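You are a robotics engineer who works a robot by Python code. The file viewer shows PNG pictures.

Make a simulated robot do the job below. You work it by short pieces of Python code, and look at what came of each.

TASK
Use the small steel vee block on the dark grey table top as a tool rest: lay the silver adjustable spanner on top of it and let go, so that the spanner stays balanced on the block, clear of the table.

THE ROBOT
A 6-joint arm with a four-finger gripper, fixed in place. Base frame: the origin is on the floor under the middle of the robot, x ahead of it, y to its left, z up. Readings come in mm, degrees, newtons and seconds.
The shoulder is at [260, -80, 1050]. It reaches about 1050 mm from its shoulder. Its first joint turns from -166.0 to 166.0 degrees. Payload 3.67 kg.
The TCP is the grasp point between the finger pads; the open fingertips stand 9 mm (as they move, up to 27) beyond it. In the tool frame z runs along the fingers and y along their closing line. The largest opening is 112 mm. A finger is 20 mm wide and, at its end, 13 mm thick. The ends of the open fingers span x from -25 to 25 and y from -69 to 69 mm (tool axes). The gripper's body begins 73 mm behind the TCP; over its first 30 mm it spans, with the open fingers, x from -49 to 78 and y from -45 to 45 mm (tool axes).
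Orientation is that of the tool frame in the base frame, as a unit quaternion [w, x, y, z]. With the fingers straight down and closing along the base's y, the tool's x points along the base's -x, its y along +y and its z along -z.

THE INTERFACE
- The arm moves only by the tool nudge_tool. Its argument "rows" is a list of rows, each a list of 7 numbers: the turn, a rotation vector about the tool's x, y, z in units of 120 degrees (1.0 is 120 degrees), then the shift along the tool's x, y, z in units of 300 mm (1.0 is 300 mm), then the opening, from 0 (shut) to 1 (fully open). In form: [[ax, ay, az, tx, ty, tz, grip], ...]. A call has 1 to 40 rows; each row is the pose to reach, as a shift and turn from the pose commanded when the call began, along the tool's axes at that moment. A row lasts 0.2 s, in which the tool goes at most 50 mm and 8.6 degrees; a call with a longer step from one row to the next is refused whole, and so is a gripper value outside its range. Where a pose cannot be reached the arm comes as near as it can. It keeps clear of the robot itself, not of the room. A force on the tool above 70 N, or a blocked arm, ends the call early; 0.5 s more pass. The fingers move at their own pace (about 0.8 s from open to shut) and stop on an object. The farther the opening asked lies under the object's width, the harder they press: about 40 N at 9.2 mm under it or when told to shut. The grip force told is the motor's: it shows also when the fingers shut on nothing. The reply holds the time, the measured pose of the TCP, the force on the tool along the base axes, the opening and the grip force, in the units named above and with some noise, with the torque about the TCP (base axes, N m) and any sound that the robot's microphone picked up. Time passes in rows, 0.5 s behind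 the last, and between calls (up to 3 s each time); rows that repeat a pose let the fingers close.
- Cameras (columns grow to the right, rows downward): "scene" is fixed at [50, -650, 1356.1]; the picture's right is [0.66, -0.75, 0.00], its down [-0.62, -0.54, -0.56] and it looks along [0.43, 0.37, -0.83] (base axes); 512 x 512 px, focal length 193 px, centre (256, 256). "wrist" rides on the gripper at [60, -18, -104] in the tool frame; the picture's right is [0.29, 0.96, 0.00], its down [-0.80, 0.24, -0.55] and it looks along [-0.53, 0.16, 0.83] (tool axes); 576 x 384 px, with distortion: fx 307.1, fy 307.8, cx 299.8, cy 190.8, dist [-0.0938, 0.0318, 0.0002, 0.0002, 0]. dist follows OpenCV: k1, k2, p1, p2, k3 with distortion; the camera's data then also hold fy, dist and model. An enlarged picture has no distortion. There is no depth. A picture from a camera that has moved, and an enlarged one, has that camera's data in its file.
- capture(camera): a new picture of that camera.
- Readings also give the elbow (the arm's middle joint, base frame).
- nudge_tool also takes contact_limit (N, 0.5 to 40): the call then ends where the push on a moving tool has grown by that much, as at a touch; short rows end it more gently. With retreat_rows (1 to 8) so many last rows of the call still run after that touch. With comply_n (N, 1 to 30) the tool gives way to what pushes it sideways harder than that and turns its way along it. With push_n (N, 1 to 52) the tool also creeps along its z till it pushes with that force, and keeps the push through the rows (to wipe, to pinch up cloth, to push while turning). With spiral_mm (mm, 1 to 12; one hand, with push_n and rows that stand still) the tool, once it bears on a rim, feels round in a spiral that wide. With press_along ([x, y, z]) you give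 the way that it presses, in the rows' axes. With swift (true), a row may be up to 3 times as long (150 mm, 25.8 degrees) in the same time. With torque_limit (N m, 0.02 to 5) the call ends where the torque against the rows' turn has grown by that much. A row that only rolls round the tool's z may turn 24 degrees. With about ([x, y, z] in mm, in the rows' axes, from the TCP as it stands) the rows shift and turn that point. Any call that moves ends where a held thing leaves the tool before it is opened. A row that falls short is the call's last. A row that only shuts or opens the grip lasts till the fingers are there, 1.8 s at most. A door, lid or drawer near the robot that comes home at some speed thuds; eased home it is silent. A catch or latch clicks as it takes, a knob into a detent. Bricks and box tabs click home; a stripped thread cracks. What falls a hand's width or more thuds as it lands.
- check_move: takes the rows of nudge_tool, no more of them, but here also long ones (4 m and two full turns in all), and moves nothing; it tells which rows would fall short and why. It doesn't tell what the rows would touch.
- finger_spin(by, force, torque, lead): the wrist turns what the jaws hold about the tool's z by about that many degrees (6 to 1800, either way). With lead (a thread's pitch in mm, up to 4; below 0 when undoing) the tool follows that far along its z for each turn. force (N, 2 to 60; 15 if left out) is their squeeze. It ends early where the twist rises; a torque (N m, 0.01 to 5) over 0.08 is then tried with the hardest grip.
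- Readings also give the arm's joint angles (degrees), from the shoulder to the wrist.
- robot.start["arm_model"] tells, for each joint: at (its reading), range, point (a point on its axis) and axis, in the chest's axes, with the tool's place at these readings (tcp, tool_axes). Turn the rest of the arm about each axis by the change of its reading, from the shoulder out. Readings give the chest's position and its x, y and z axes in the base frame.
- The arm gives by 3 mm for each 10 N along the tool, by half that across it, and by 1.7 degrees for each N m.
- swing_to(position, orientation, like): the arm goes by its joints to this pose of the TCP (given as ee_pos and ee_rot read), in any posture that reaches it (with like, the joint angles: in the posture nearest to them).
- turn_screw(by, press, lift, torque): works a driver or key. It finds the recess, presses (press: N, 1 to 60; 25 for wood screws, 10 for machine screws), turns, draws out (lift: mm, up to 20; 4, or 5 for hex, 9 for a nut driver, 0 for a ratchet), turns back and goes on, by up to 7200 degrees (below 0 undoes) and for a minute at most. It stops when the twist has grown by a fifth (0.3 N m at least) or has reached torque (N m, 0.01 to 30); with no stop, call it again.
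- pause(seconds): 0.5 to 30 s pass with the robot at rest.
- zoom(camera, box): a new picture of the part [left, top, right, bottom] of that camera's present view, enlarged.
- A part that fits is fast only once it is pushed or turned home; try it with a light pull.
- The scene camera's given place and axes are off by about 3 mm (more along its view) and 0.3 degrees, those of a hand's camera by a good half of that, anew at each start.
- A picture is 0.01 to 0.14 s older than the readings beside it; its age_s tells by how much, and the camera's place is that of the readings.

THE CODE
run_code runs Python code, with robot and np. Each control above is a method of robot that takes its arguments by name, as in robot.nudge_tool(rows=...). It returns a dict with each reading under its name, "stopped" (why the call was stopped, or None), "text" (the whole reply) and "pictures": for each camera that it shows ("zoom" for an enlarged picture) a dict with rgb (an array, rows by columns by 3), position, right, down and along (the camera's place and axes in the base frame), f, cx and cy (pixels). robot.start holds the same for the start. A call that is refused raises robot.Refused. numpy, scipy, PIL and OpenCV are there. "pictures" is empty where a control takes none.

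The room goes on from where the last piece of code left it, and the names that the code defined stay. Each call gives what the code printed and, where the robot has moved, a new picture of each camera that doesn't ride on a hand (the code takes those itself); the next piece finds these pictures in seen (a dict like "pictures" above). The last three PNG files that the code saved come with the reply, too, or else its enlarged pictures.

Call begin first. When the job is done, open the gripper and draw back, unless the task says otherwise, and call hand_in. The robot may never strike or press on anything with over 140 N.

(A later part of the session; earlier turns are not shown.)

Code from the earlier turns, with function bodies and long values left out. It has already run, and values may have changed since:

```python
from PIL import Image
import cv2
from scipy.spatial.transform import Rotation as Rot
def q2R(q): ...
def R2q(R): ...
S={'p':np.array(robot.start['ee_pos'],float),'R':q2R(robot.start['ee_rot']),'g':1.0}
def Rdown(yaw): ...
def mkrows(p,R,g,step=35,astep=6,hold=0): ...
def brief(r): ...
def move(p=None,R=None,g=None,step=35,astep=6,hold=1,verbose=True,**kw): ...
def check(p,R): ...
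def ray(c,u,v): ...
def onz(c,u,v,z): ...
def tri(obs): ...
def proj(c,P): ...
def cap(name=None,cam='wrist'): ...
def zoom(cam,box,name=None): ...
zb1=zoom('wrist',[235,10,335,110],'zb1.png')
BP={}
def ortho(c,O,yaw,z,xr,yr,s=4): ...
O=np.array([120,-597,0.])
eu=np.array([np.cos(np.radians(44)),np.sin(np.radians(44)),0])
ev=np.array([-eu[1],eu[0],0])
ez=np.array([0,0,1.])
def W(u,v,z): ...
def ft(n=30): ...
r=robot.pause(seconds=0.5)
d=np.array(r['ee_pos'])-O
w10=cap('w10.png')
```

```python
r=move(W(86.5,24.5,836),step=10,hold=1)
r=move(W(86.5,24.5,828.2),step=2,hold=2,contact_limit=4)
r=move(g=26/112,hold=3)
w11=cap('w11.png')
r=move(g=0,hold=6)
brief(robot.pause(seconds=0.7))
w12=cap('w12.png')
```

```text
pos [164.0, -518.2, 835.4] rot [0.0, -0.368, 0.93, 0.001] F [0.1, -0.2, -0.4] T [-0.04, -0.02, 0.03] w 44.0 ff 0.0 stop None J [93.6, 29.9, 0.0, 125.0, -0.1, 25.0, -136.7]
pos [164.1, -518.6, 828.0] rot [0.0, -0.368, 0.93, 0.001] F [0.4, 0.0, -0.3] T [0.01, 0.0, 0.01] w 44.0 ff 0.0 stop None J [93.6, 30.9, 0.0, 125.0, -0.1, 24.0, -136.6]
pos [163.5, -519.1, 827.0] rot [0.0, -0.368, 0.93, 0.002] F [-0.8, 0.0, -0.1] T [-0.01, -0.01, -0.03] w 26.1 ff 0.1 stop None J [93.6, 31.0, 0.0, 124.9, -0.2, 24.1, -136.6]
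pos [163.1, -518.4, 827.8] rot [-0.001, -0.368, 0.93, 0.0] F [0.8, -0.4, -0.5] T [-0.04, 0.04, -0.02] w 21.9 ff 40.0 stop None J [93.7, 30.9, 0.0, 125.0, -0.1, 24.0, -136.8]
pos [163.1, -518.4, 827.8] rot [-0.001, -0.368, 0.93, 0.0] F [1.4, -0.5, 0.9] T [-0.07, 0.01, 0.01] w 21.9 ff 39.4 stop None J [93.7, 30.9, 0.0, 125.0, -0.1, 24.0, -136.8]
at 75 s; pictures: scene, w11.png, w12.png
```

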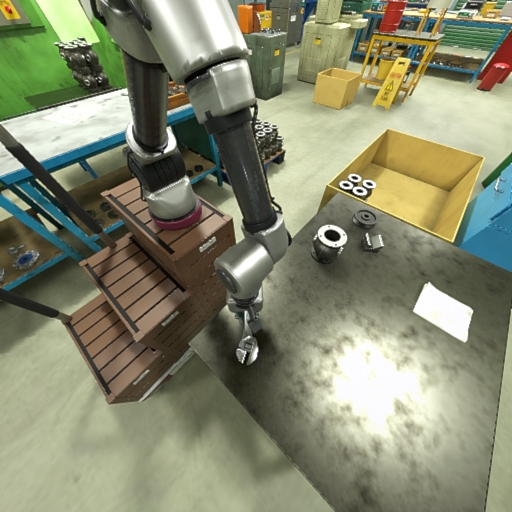

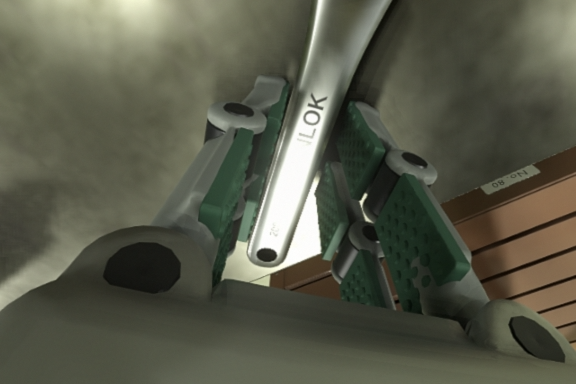

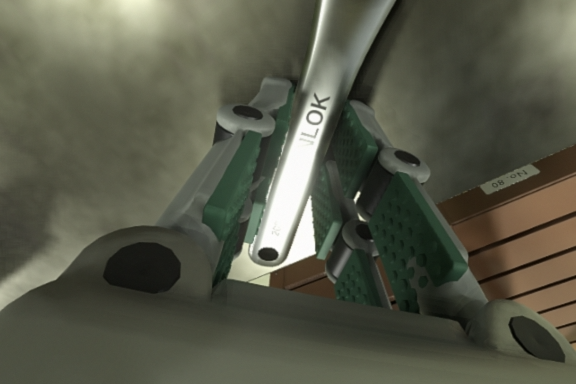

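```python
r=move(W(86.5,24.5,850),step=4,hold=2)
w13=cap('w13.png')
F1,T1=ft(100)
w14=cap('w14.png')
Fd=F1;Td=T1
print('mass',-Fd[2]/9.81,'r=',np.cross(Fd,Td)/(Fd@Fd)*1000)
rr=np.array([-Td[1],Td[0],0])/Fd[2]*1000; print(rr,rr@eu,rr@ev)
zs2=zoom('scene',[215,300,285,370],'zs2.png')
```

```text
pos [162.8, -518.0, 849.8] rot [0.0, -0.368, 0.93, 0.001] F [0.7, 0.2, -2.3] T [0.06, -0.08, -0.03] w 21.9 ff 39.6 stop None J [93.8, 28.2, 0.0, 124.6, 0.2, 27.2, -137.1]
F [0.018, -0.008, -2.55] [0.5, 0.51, 0.47] T [0.0727, -0.0798, -0.0003] [0.021, 0.018, 0.02]
mass 0.2599388379204893 r= [-31.29 -28.51  -0.13]
[-31.29 -28.51  -0.  ] -42.31567827427194 1.2304841090227612
at 128 s; pictures: scene, w13.png, w14.png, zs2.png
```

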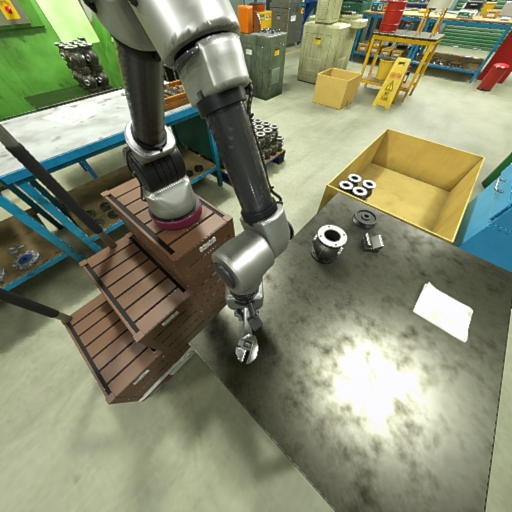

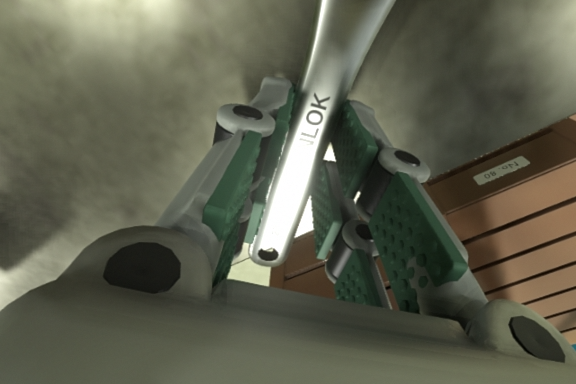

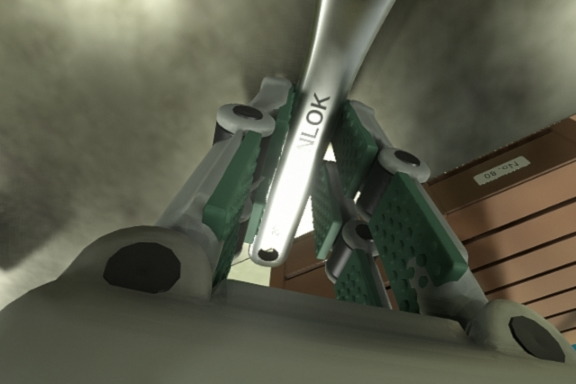

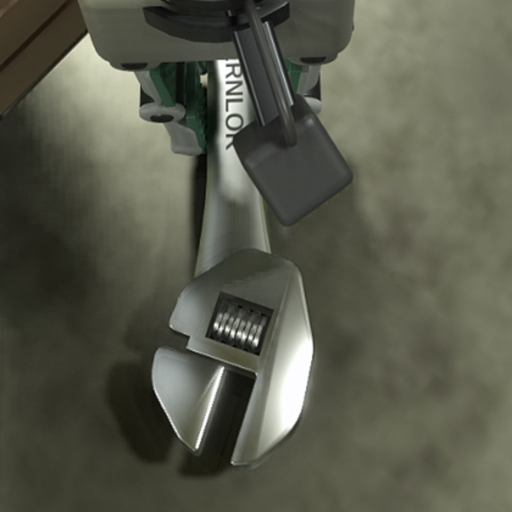

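```python
r=move(W(86.5,24.5,975),step=15,hold=0)
r=move([400,-720,980],Rdown(0),step=20,astep=4,hold=0)
BC=np.mean([BP[k] for k in BP if k[0]!='V'],axis=0); print(BC)
yw=-56.9; eh=np.array([np.cos(np.radians(yw)),np.sin(np.radians(yw)),0]); eg=np.array([-eh[1],eh[0],0])
def B(h,g,z): return np.array([BC[0],BC[1],0])+h*eh+g*eg+z*ez
r=move(B(30,-45,975),Rdown(yw),step=20,astep=4,hold=2); robot.pause(seconds=1)
w15=cap('w15.png')
```

```text
pos [163.2, -518.4, 975.2] rot [0.001, -0.368, 0.93, 0.002] F [0.1, -0.8, -2.4] T [0.08, -0.08, -0.01] w 21.9 ff 39.6 stop None J [93.7, 14.8, 0.0, 119.9, 0.1, 45.4, -137.0]
pos [398.9, -719.6, 979.6] rot [0.002, 0.001, 1.0, -0.002] F [-0.3, 0.1, -2.5] T [0.01, -0.11, 0.0] w 21.9 ff 39.7 stop None J [71.8, 38.4, 0.0, 79.1, 0.2, 62.1, -71.8]
[ 634.45 -681.92  841.06]
pos [611.3, -731.4, 975.8] rot [0.001, 0.476, 0.879, -0.001] F [0.7, 0.5, -2.5] T [-0.1, -0.03, 0.01] w 21.9 ff 39.5 stop None J [56.2, 52.4, 0.0, 53.1, -0.1, 74.2, 0.8]
at 139 s; pictures: scene, w15.png
```

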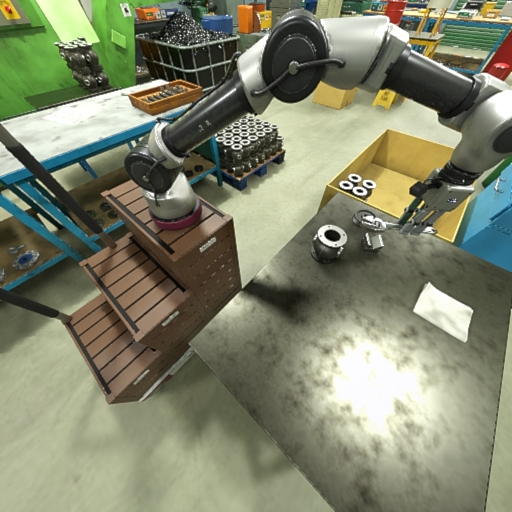

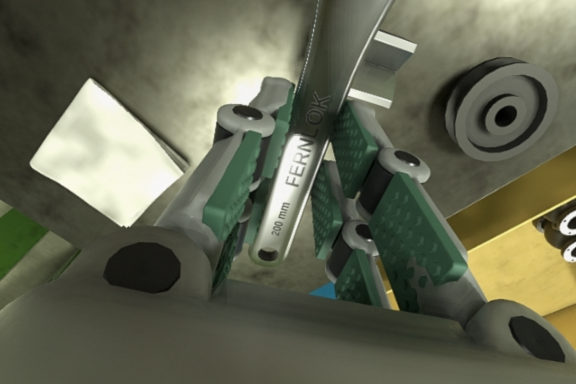

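```python
r=move(B(30,35,975),step=20,hold=0)
r=move(B(25,35,915),step=15,hold=2); robot.pause(seconds=1)
w16=cap('w16.png')
z16=zoom('wrist',[140,0,380,160])
zb3=zoom('scene',[345,205,425,285],'zb3.png')
Image.fromarray(np.vstack([ortho(c,BC,yw,841,(-50,50),(-40,40),6) for c in (zb1,z16)])).save('o.png')
```

```text
pos [677.2, -686.9, 975.5] rot [0.001, 0.476, 0.879, -0.002] F [-0.5, 0.2, -3.1] T [-0.14, -0.07, 0.0] w 21.9 ff 40.0 stop None J [50.0, 51.8, 0.0, 54.4, -0.2, 73.5, 7.1]
pos [675.4, -682.6, 914.5] rot [0.001, 0.476, 0.879, -0.001] F [0.3, 0.8, -2.1] T [-0.11, -0.05, 0.0] w 21.9 ff 40.0 stop None J [50.0, 53.7, 0.0, 60.1, -0.2, 66.0, 7.0]
at 143 s; pictures: scene, w16.png, zb3.png, o.png
```

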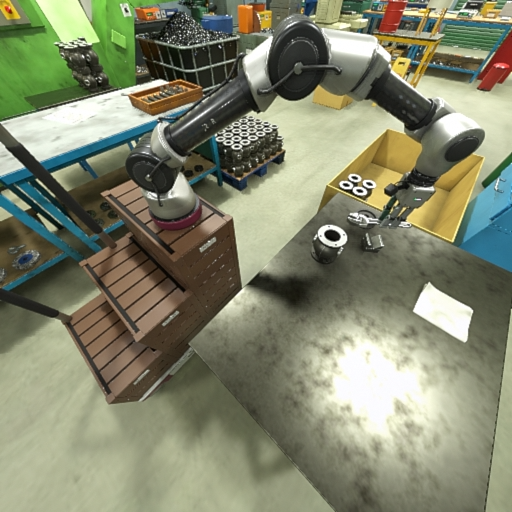

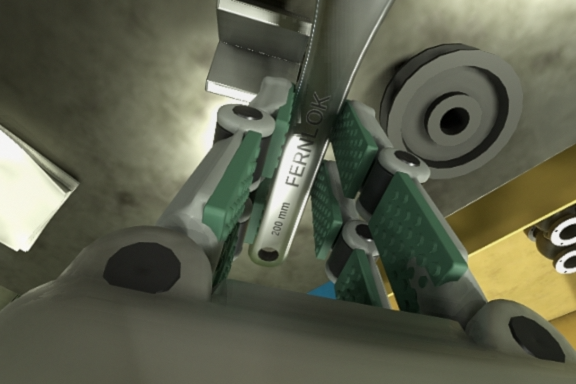

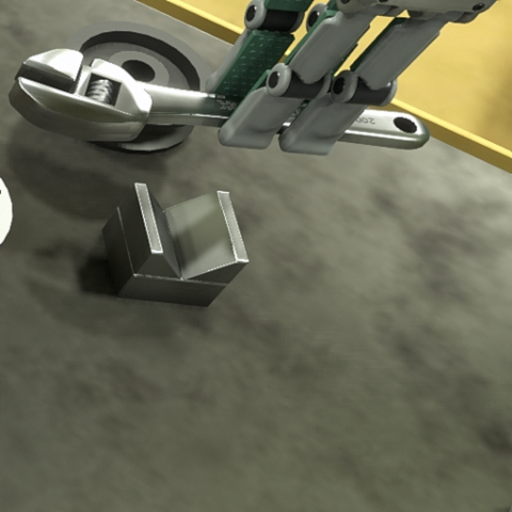

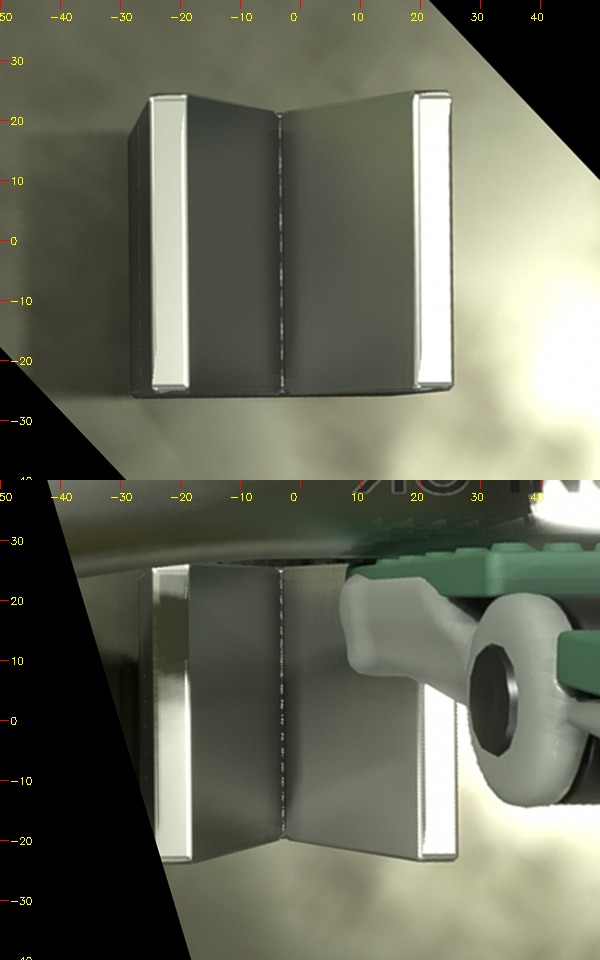

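```python
Rp=Rot.from_rotvec(eg*np.radians(0.7)).as_matrix()@Rdown(yw)
r=move(B(50.5,2,905),Rp,step=12,hold=0)
r=move(B(50.5,2,881),step=8,hold=2); r=robot.pause(seconds=1)
d=np.array(r['ee_pos'])-B(0,0,0);print(d@eh,d@eg,d[2])
w17=cap('w17.png')
zb4=zoom('scene',[345,205,425,285],'zb4.png')
Image.fromarray(np.vstack([ortho(w17,BC,yw,z,(-30,70),(-40,40),6) for z in (841,d[2]-20)])).save('o.png')
```

```text
pos [662.8, -723.6, 905.4] rot [-0.007, 0.476, 0.879, 0.001] F [0.4, -0.8, -3.4] T [-0.07, -0.07, 0.0] w 21.9 ff 40.1 stop None J [52.7, 59.8, 0.0, 49.0, -0.2, 71.8, 4.3]
pos [662.7, -722.8, 881.4] rot [-0.007, 0.476, 0.879, 0.001] F [0.1, 0.1, -3.0] T [-0.14, -0.03, 0.02] w 21.9 ff 39.5 stop None J [52.7, 61.1, 0.0, 50.1, -0.2, 69.4, 4.3]
49.67060674000916 1.3406463953274965 881.6
at 147 s; pictures: scene, w17.png, zb4.png, o.png
```

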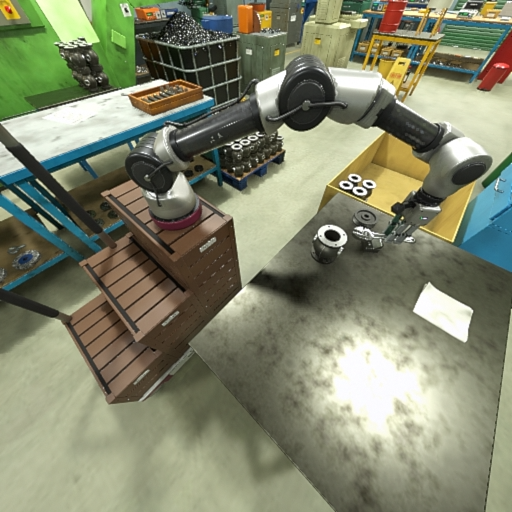

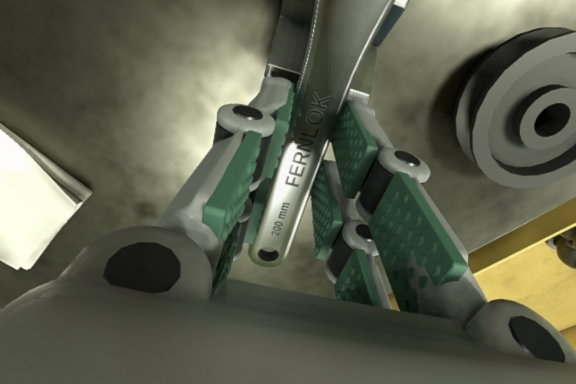

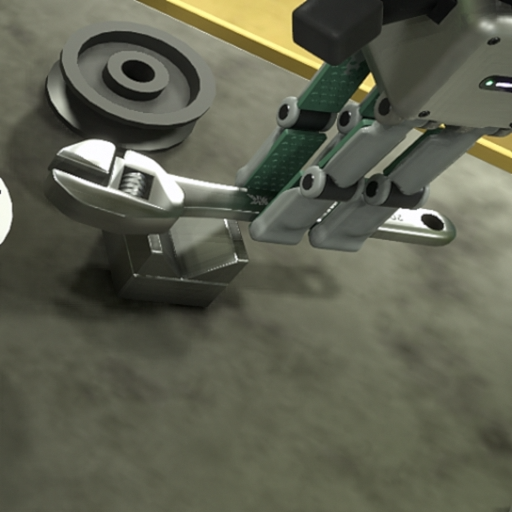

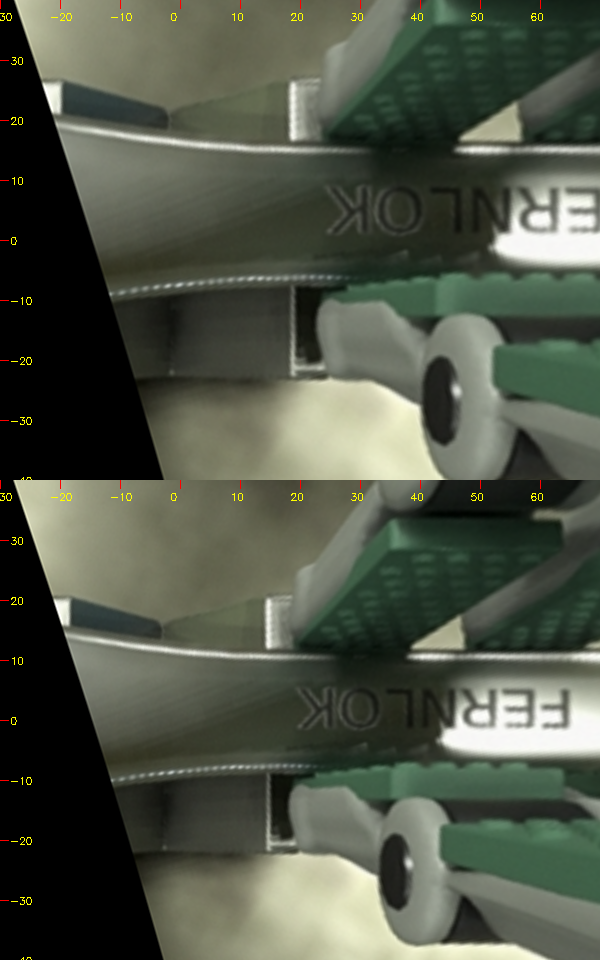

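```python
r=move(B(52,2,874),step=4,hold=2)
r=move(B(52,2,862),step=0.5,hold=0,contact_limit=2.0)
zc=r['ee_pos'][2]
Fc,Tc=ft(10)
r=robot.pause(seconds=0.5);d=np.array(r['ee_pos'])-B(0,0,0);print(d@eh,d@eg,d[2])
w18=cap('w18.png')
zb5=zoom('scene',[345,205,425,285],'zb5.png')
```

```text
pos [663.6, -723.5, 875.1] rot [-0.007, 0.476, 0.879, 0.001] F [0.2, -0.5, -2.2] T [-0.09, -0.04, 0.0] w 21.9 ff 39.9 stop None J [52.7, 61.7, 0.0, 49.9, -0.2, 69.0, 4.3]
time: 150.3
ee_pos: [664.2, -721.9, 869.1]
ee_rot: [-0.008, 0.476, 0.879, 0.001]
ft_force: [-0.5, -0.2, -2.6]
wrist_torque: [-0.1, -0.04, -0.02]
width: 21.9
finger_force: 39.2
joint angles: [52.7, 62.1, 0.0, 49.9, -0.2, 68.7, 4.3]
elbow: [497.1, -393.7, 1212.0]
joints allow a turn about the tool's z of: [160.0, -170.0]
chest position: [262.0, -2.2, 1049.3]
chest axes: [[1.0, 0.0, -0.0016], [0.0, 1.0, 0.0023], [0.0016, -0.0023, 1.0]]
stopped in row 12: the force on the tool changed by as much as was asked; the commanded pose now lies on the row's line, as far along as the tool got
F [0.07, 0.22, -2.12] [0.38, 0.42, 0.45] T [-0.052, -0.043, -0.001] [0.011, 0.018, 0.013]
49.819584708234494 3.0341060390696732 869.1
at 156 s; pictures: scene, w18.png, zb5.png
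```

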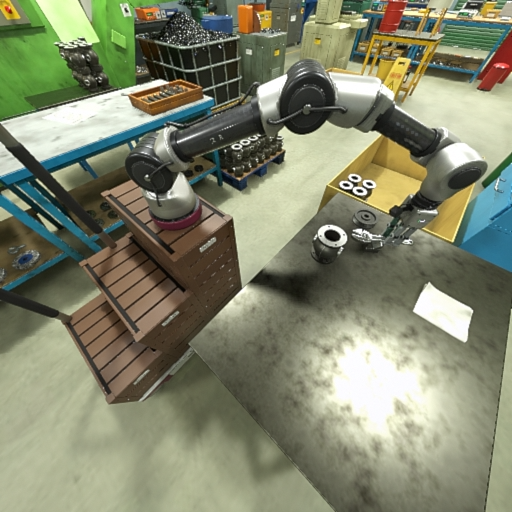

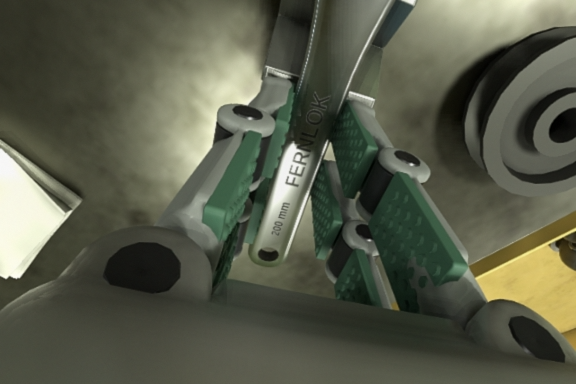

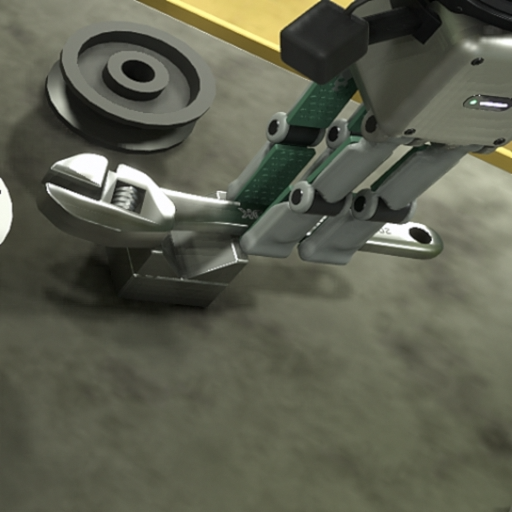

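```python
S['p']=B(52,2,868.2);S['R']=Rp
r=move(B(52,2,867.6),hold=2)
Fc,Tc=ft(8)
rows=[[0,0,0,0,0,0,w/112] for w in (13,13,16.5,16.5,20,20,23.5,23.5,27,27,31,31,36,36,42,42,42)]
r=robot.nudge_tool(rows=rows); S['g']=42/112; print(r['text'])
robot.pause(seconds=1)
w19=cap('w19.png')
zb6=zoom('scene',[345,205,425,285],'zb6.png')
```

```text
pos [664.2, -722.0, 869.1] rot [-0.007, 0.476, 0.879, 0.001] F [0.0, -0.5, -2.5] T [-0.05, -0.07, 0.0] w 21.9 ff 40.3 stop None J [52.7, 62.1, 0.0, 49.9, -0.2, 68.7, 4.4]
F [0.25, 0.013, -2.25] [0.27, 0.77, 0.6] T [-0.0825, -0.05, -0.0038] [0.015, 0.013, 0.023]
time: 164.6
ee_pos: [661.9, -724.0, 869.7]
ee_rot: [-0.008, 0.477, 0.879, 0.001]
ft_force: [-0.1, -0.2, 0.0]
mean force: [0.13, 0.08, -0.59]
wrist_torque: [-0.03, -0.01, -0.03]
width: 41.7
finger_force: 0.0
joint angles: [52.7, 62.0, 0.0, 50.2, -0.2, 68.4, 4.3]
elbow: [500.0, -393.0, 1214.0]
joints allow a turn about the tool's z of: [160.0, -170.0]
chest position: [261.9, -2.1, 1049.3]
chest axes: [[1.0, 0.0, -0.0016], [0.0, 1.0, 0.0022], [0.0016, -0.0022, 1.0]]
at 166 s; pictures: scene, w19.png, zb6.png
```

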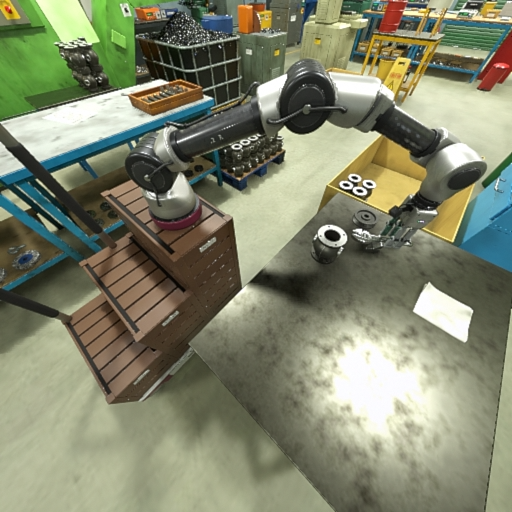

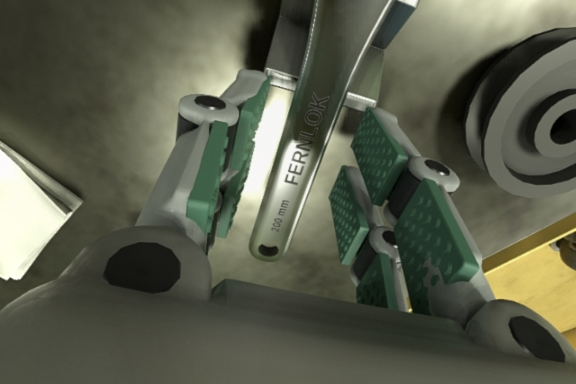

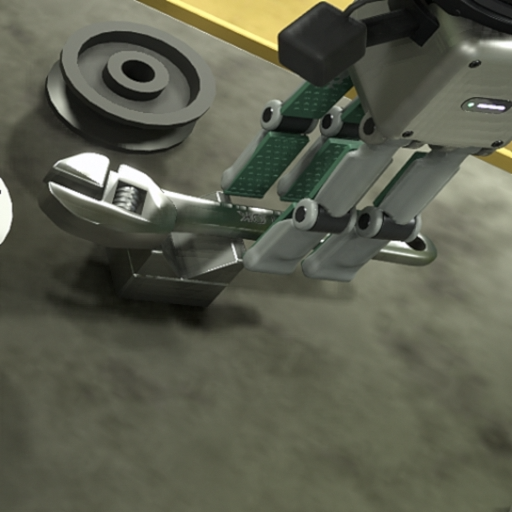

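```python
r=move(B(52,2,885),g=60/112,step=5,hold=1)
r=move(B(52,2,960),g=1.0,step=15,hold=1)
r=move(B(-10,0,1000),Rdown(yw),step=20,hold=2)
za=zoom('scene',[345,205,425,285])
robot.pause(seconds=10)
w20=cap('w20.png'); z20=zoom('wrist',[170,0,470,200])
zb7=zoom('scene',[345,205,425,285],'zb7.png')
Image.fromarray(ortho(w20,BC,yw,848,(-100,140),(-45,45),4)).save('o.png')
```

```text
pos [663.0, -723.7, 886.9] rot [-0.008, 0.477, 0.879, 0.001] F [0.3, 0.3, 1.0] T [-0.01, 0.03, -0.02] w 60.5 ff 0.1 stop None J [52.7, 61.1, 0.0, 49.4, -0.2, 70.2, 4.4]
pos [661.6, -725.0, 960.8] rot [-0.008, 0.477, 0.879, 0.0] F [-0.3, -0.4, 0.9] T [-0.01, 0.02, 0.02] w 112.2 ff 0.0 stop None J [52.7, 57.8, 0.0, 44.4, -0.2, 78.5, 4.4]
pos [627.8, -672.9, 1002.8] rot [0.001, 0.477, 0.879, -0.002] F [-0.3, -1.0, 0.3] T [-0.01, -0.04, -0.02] w 112.2 ff 0.1 stop None J [52.4, 43.7, 0.0, 65.8, -0.2, 70.1, 4.6]
at 180 s; pictures: scene, w20.png, zb7.png, o.png
```

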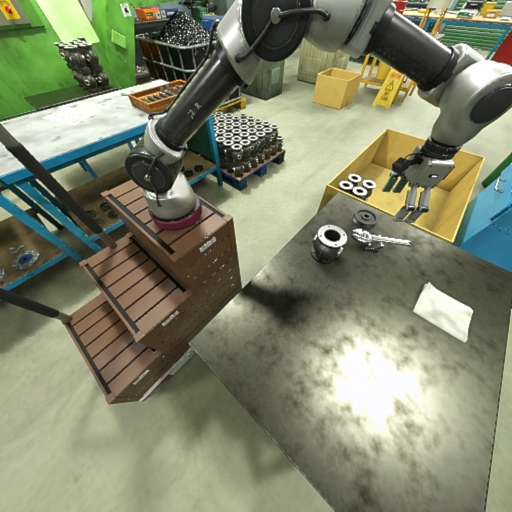

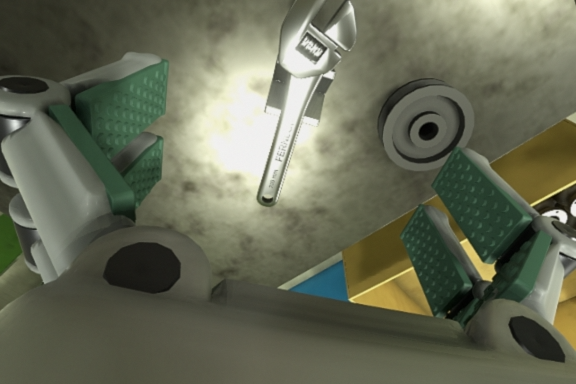

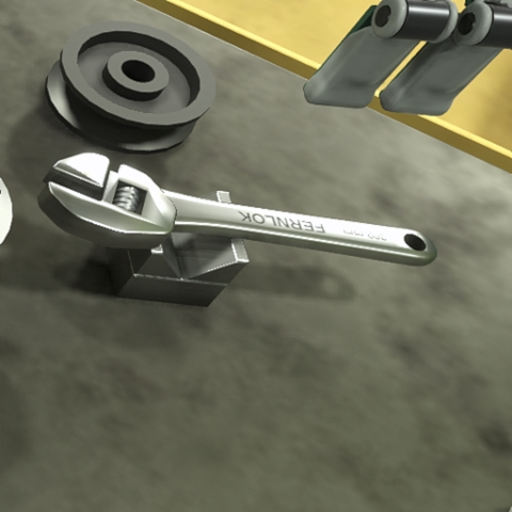

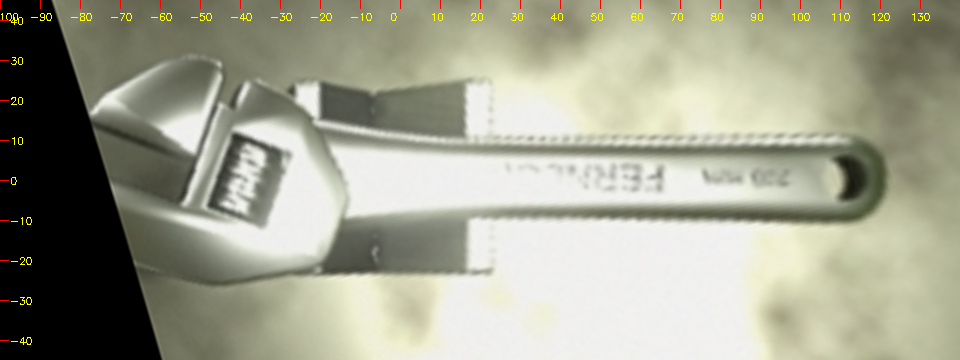

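```python
print('hole',tri([(zb7,415,241),(w20,268,201)]))
r=move([520,-560,1060],Rdown(-30),step=25,hold=2)
robot.pause(seconds=20)
zb8=zoom('scene',[345,205,425,285],'zb8.png')
a=cv2.cvtColor(za['rgb'],cv2.COLOR_RGB2GRAY).astype(np.float32);b=cv2.cvtColor(zb8['rgb'],cv2.COLOR_RGB2GRAY).astype(np.float32)
for nm,(x0,y0,x1,y1) in {'head':(35,150,185,250),'end':(350,215,450,280)}.items():
    print(nm,cv2.phaseCorrelate(a[y0:y1,x0:x1].copy(),b[y0:y1,x0:x1].copy()))
```

```text
hole (array([ 700.99, -778.25,  841.41]), [1.7, 1.7])
pos [518.9, -558.3, 1063.2] rot [0.001, 0.261, 0.965, -0.001] F [0.0, 0.3, -0.1] T [-0.01, -0.01, 0.02] w 112.2 ff 0.1 stop None J [54.4, 20.0, 0.0, 96.7, -0.1, 63.0, -24.2]
head ((0.002407759528395559, -0.0007183986538734644), 0.9966239190419515)
end ((-0.002767962555715542, -0.024714156974553703), 0.9998835954401228)
at 202 s; pictures: scene, zb8.png
```

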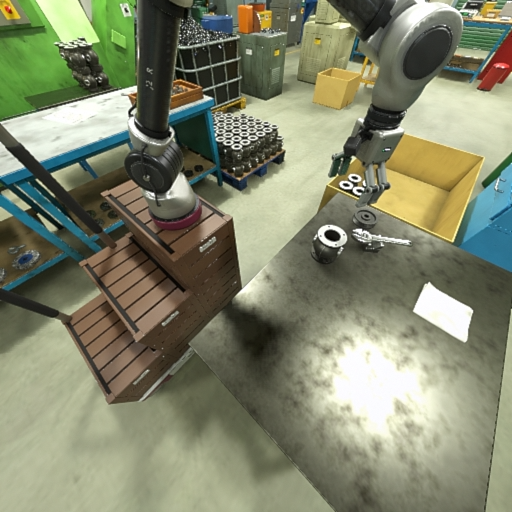

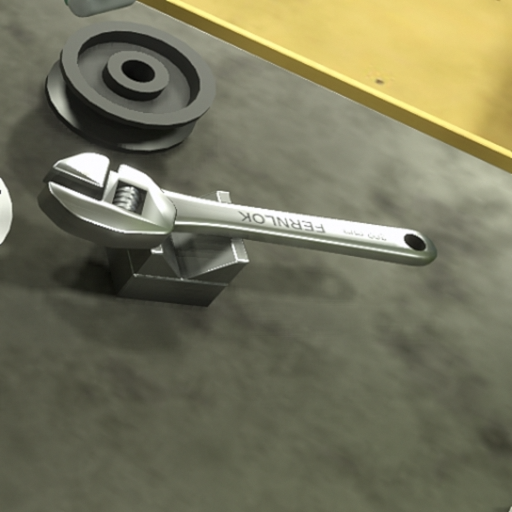

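Request:
hand_in()

```text
Handed in.
```

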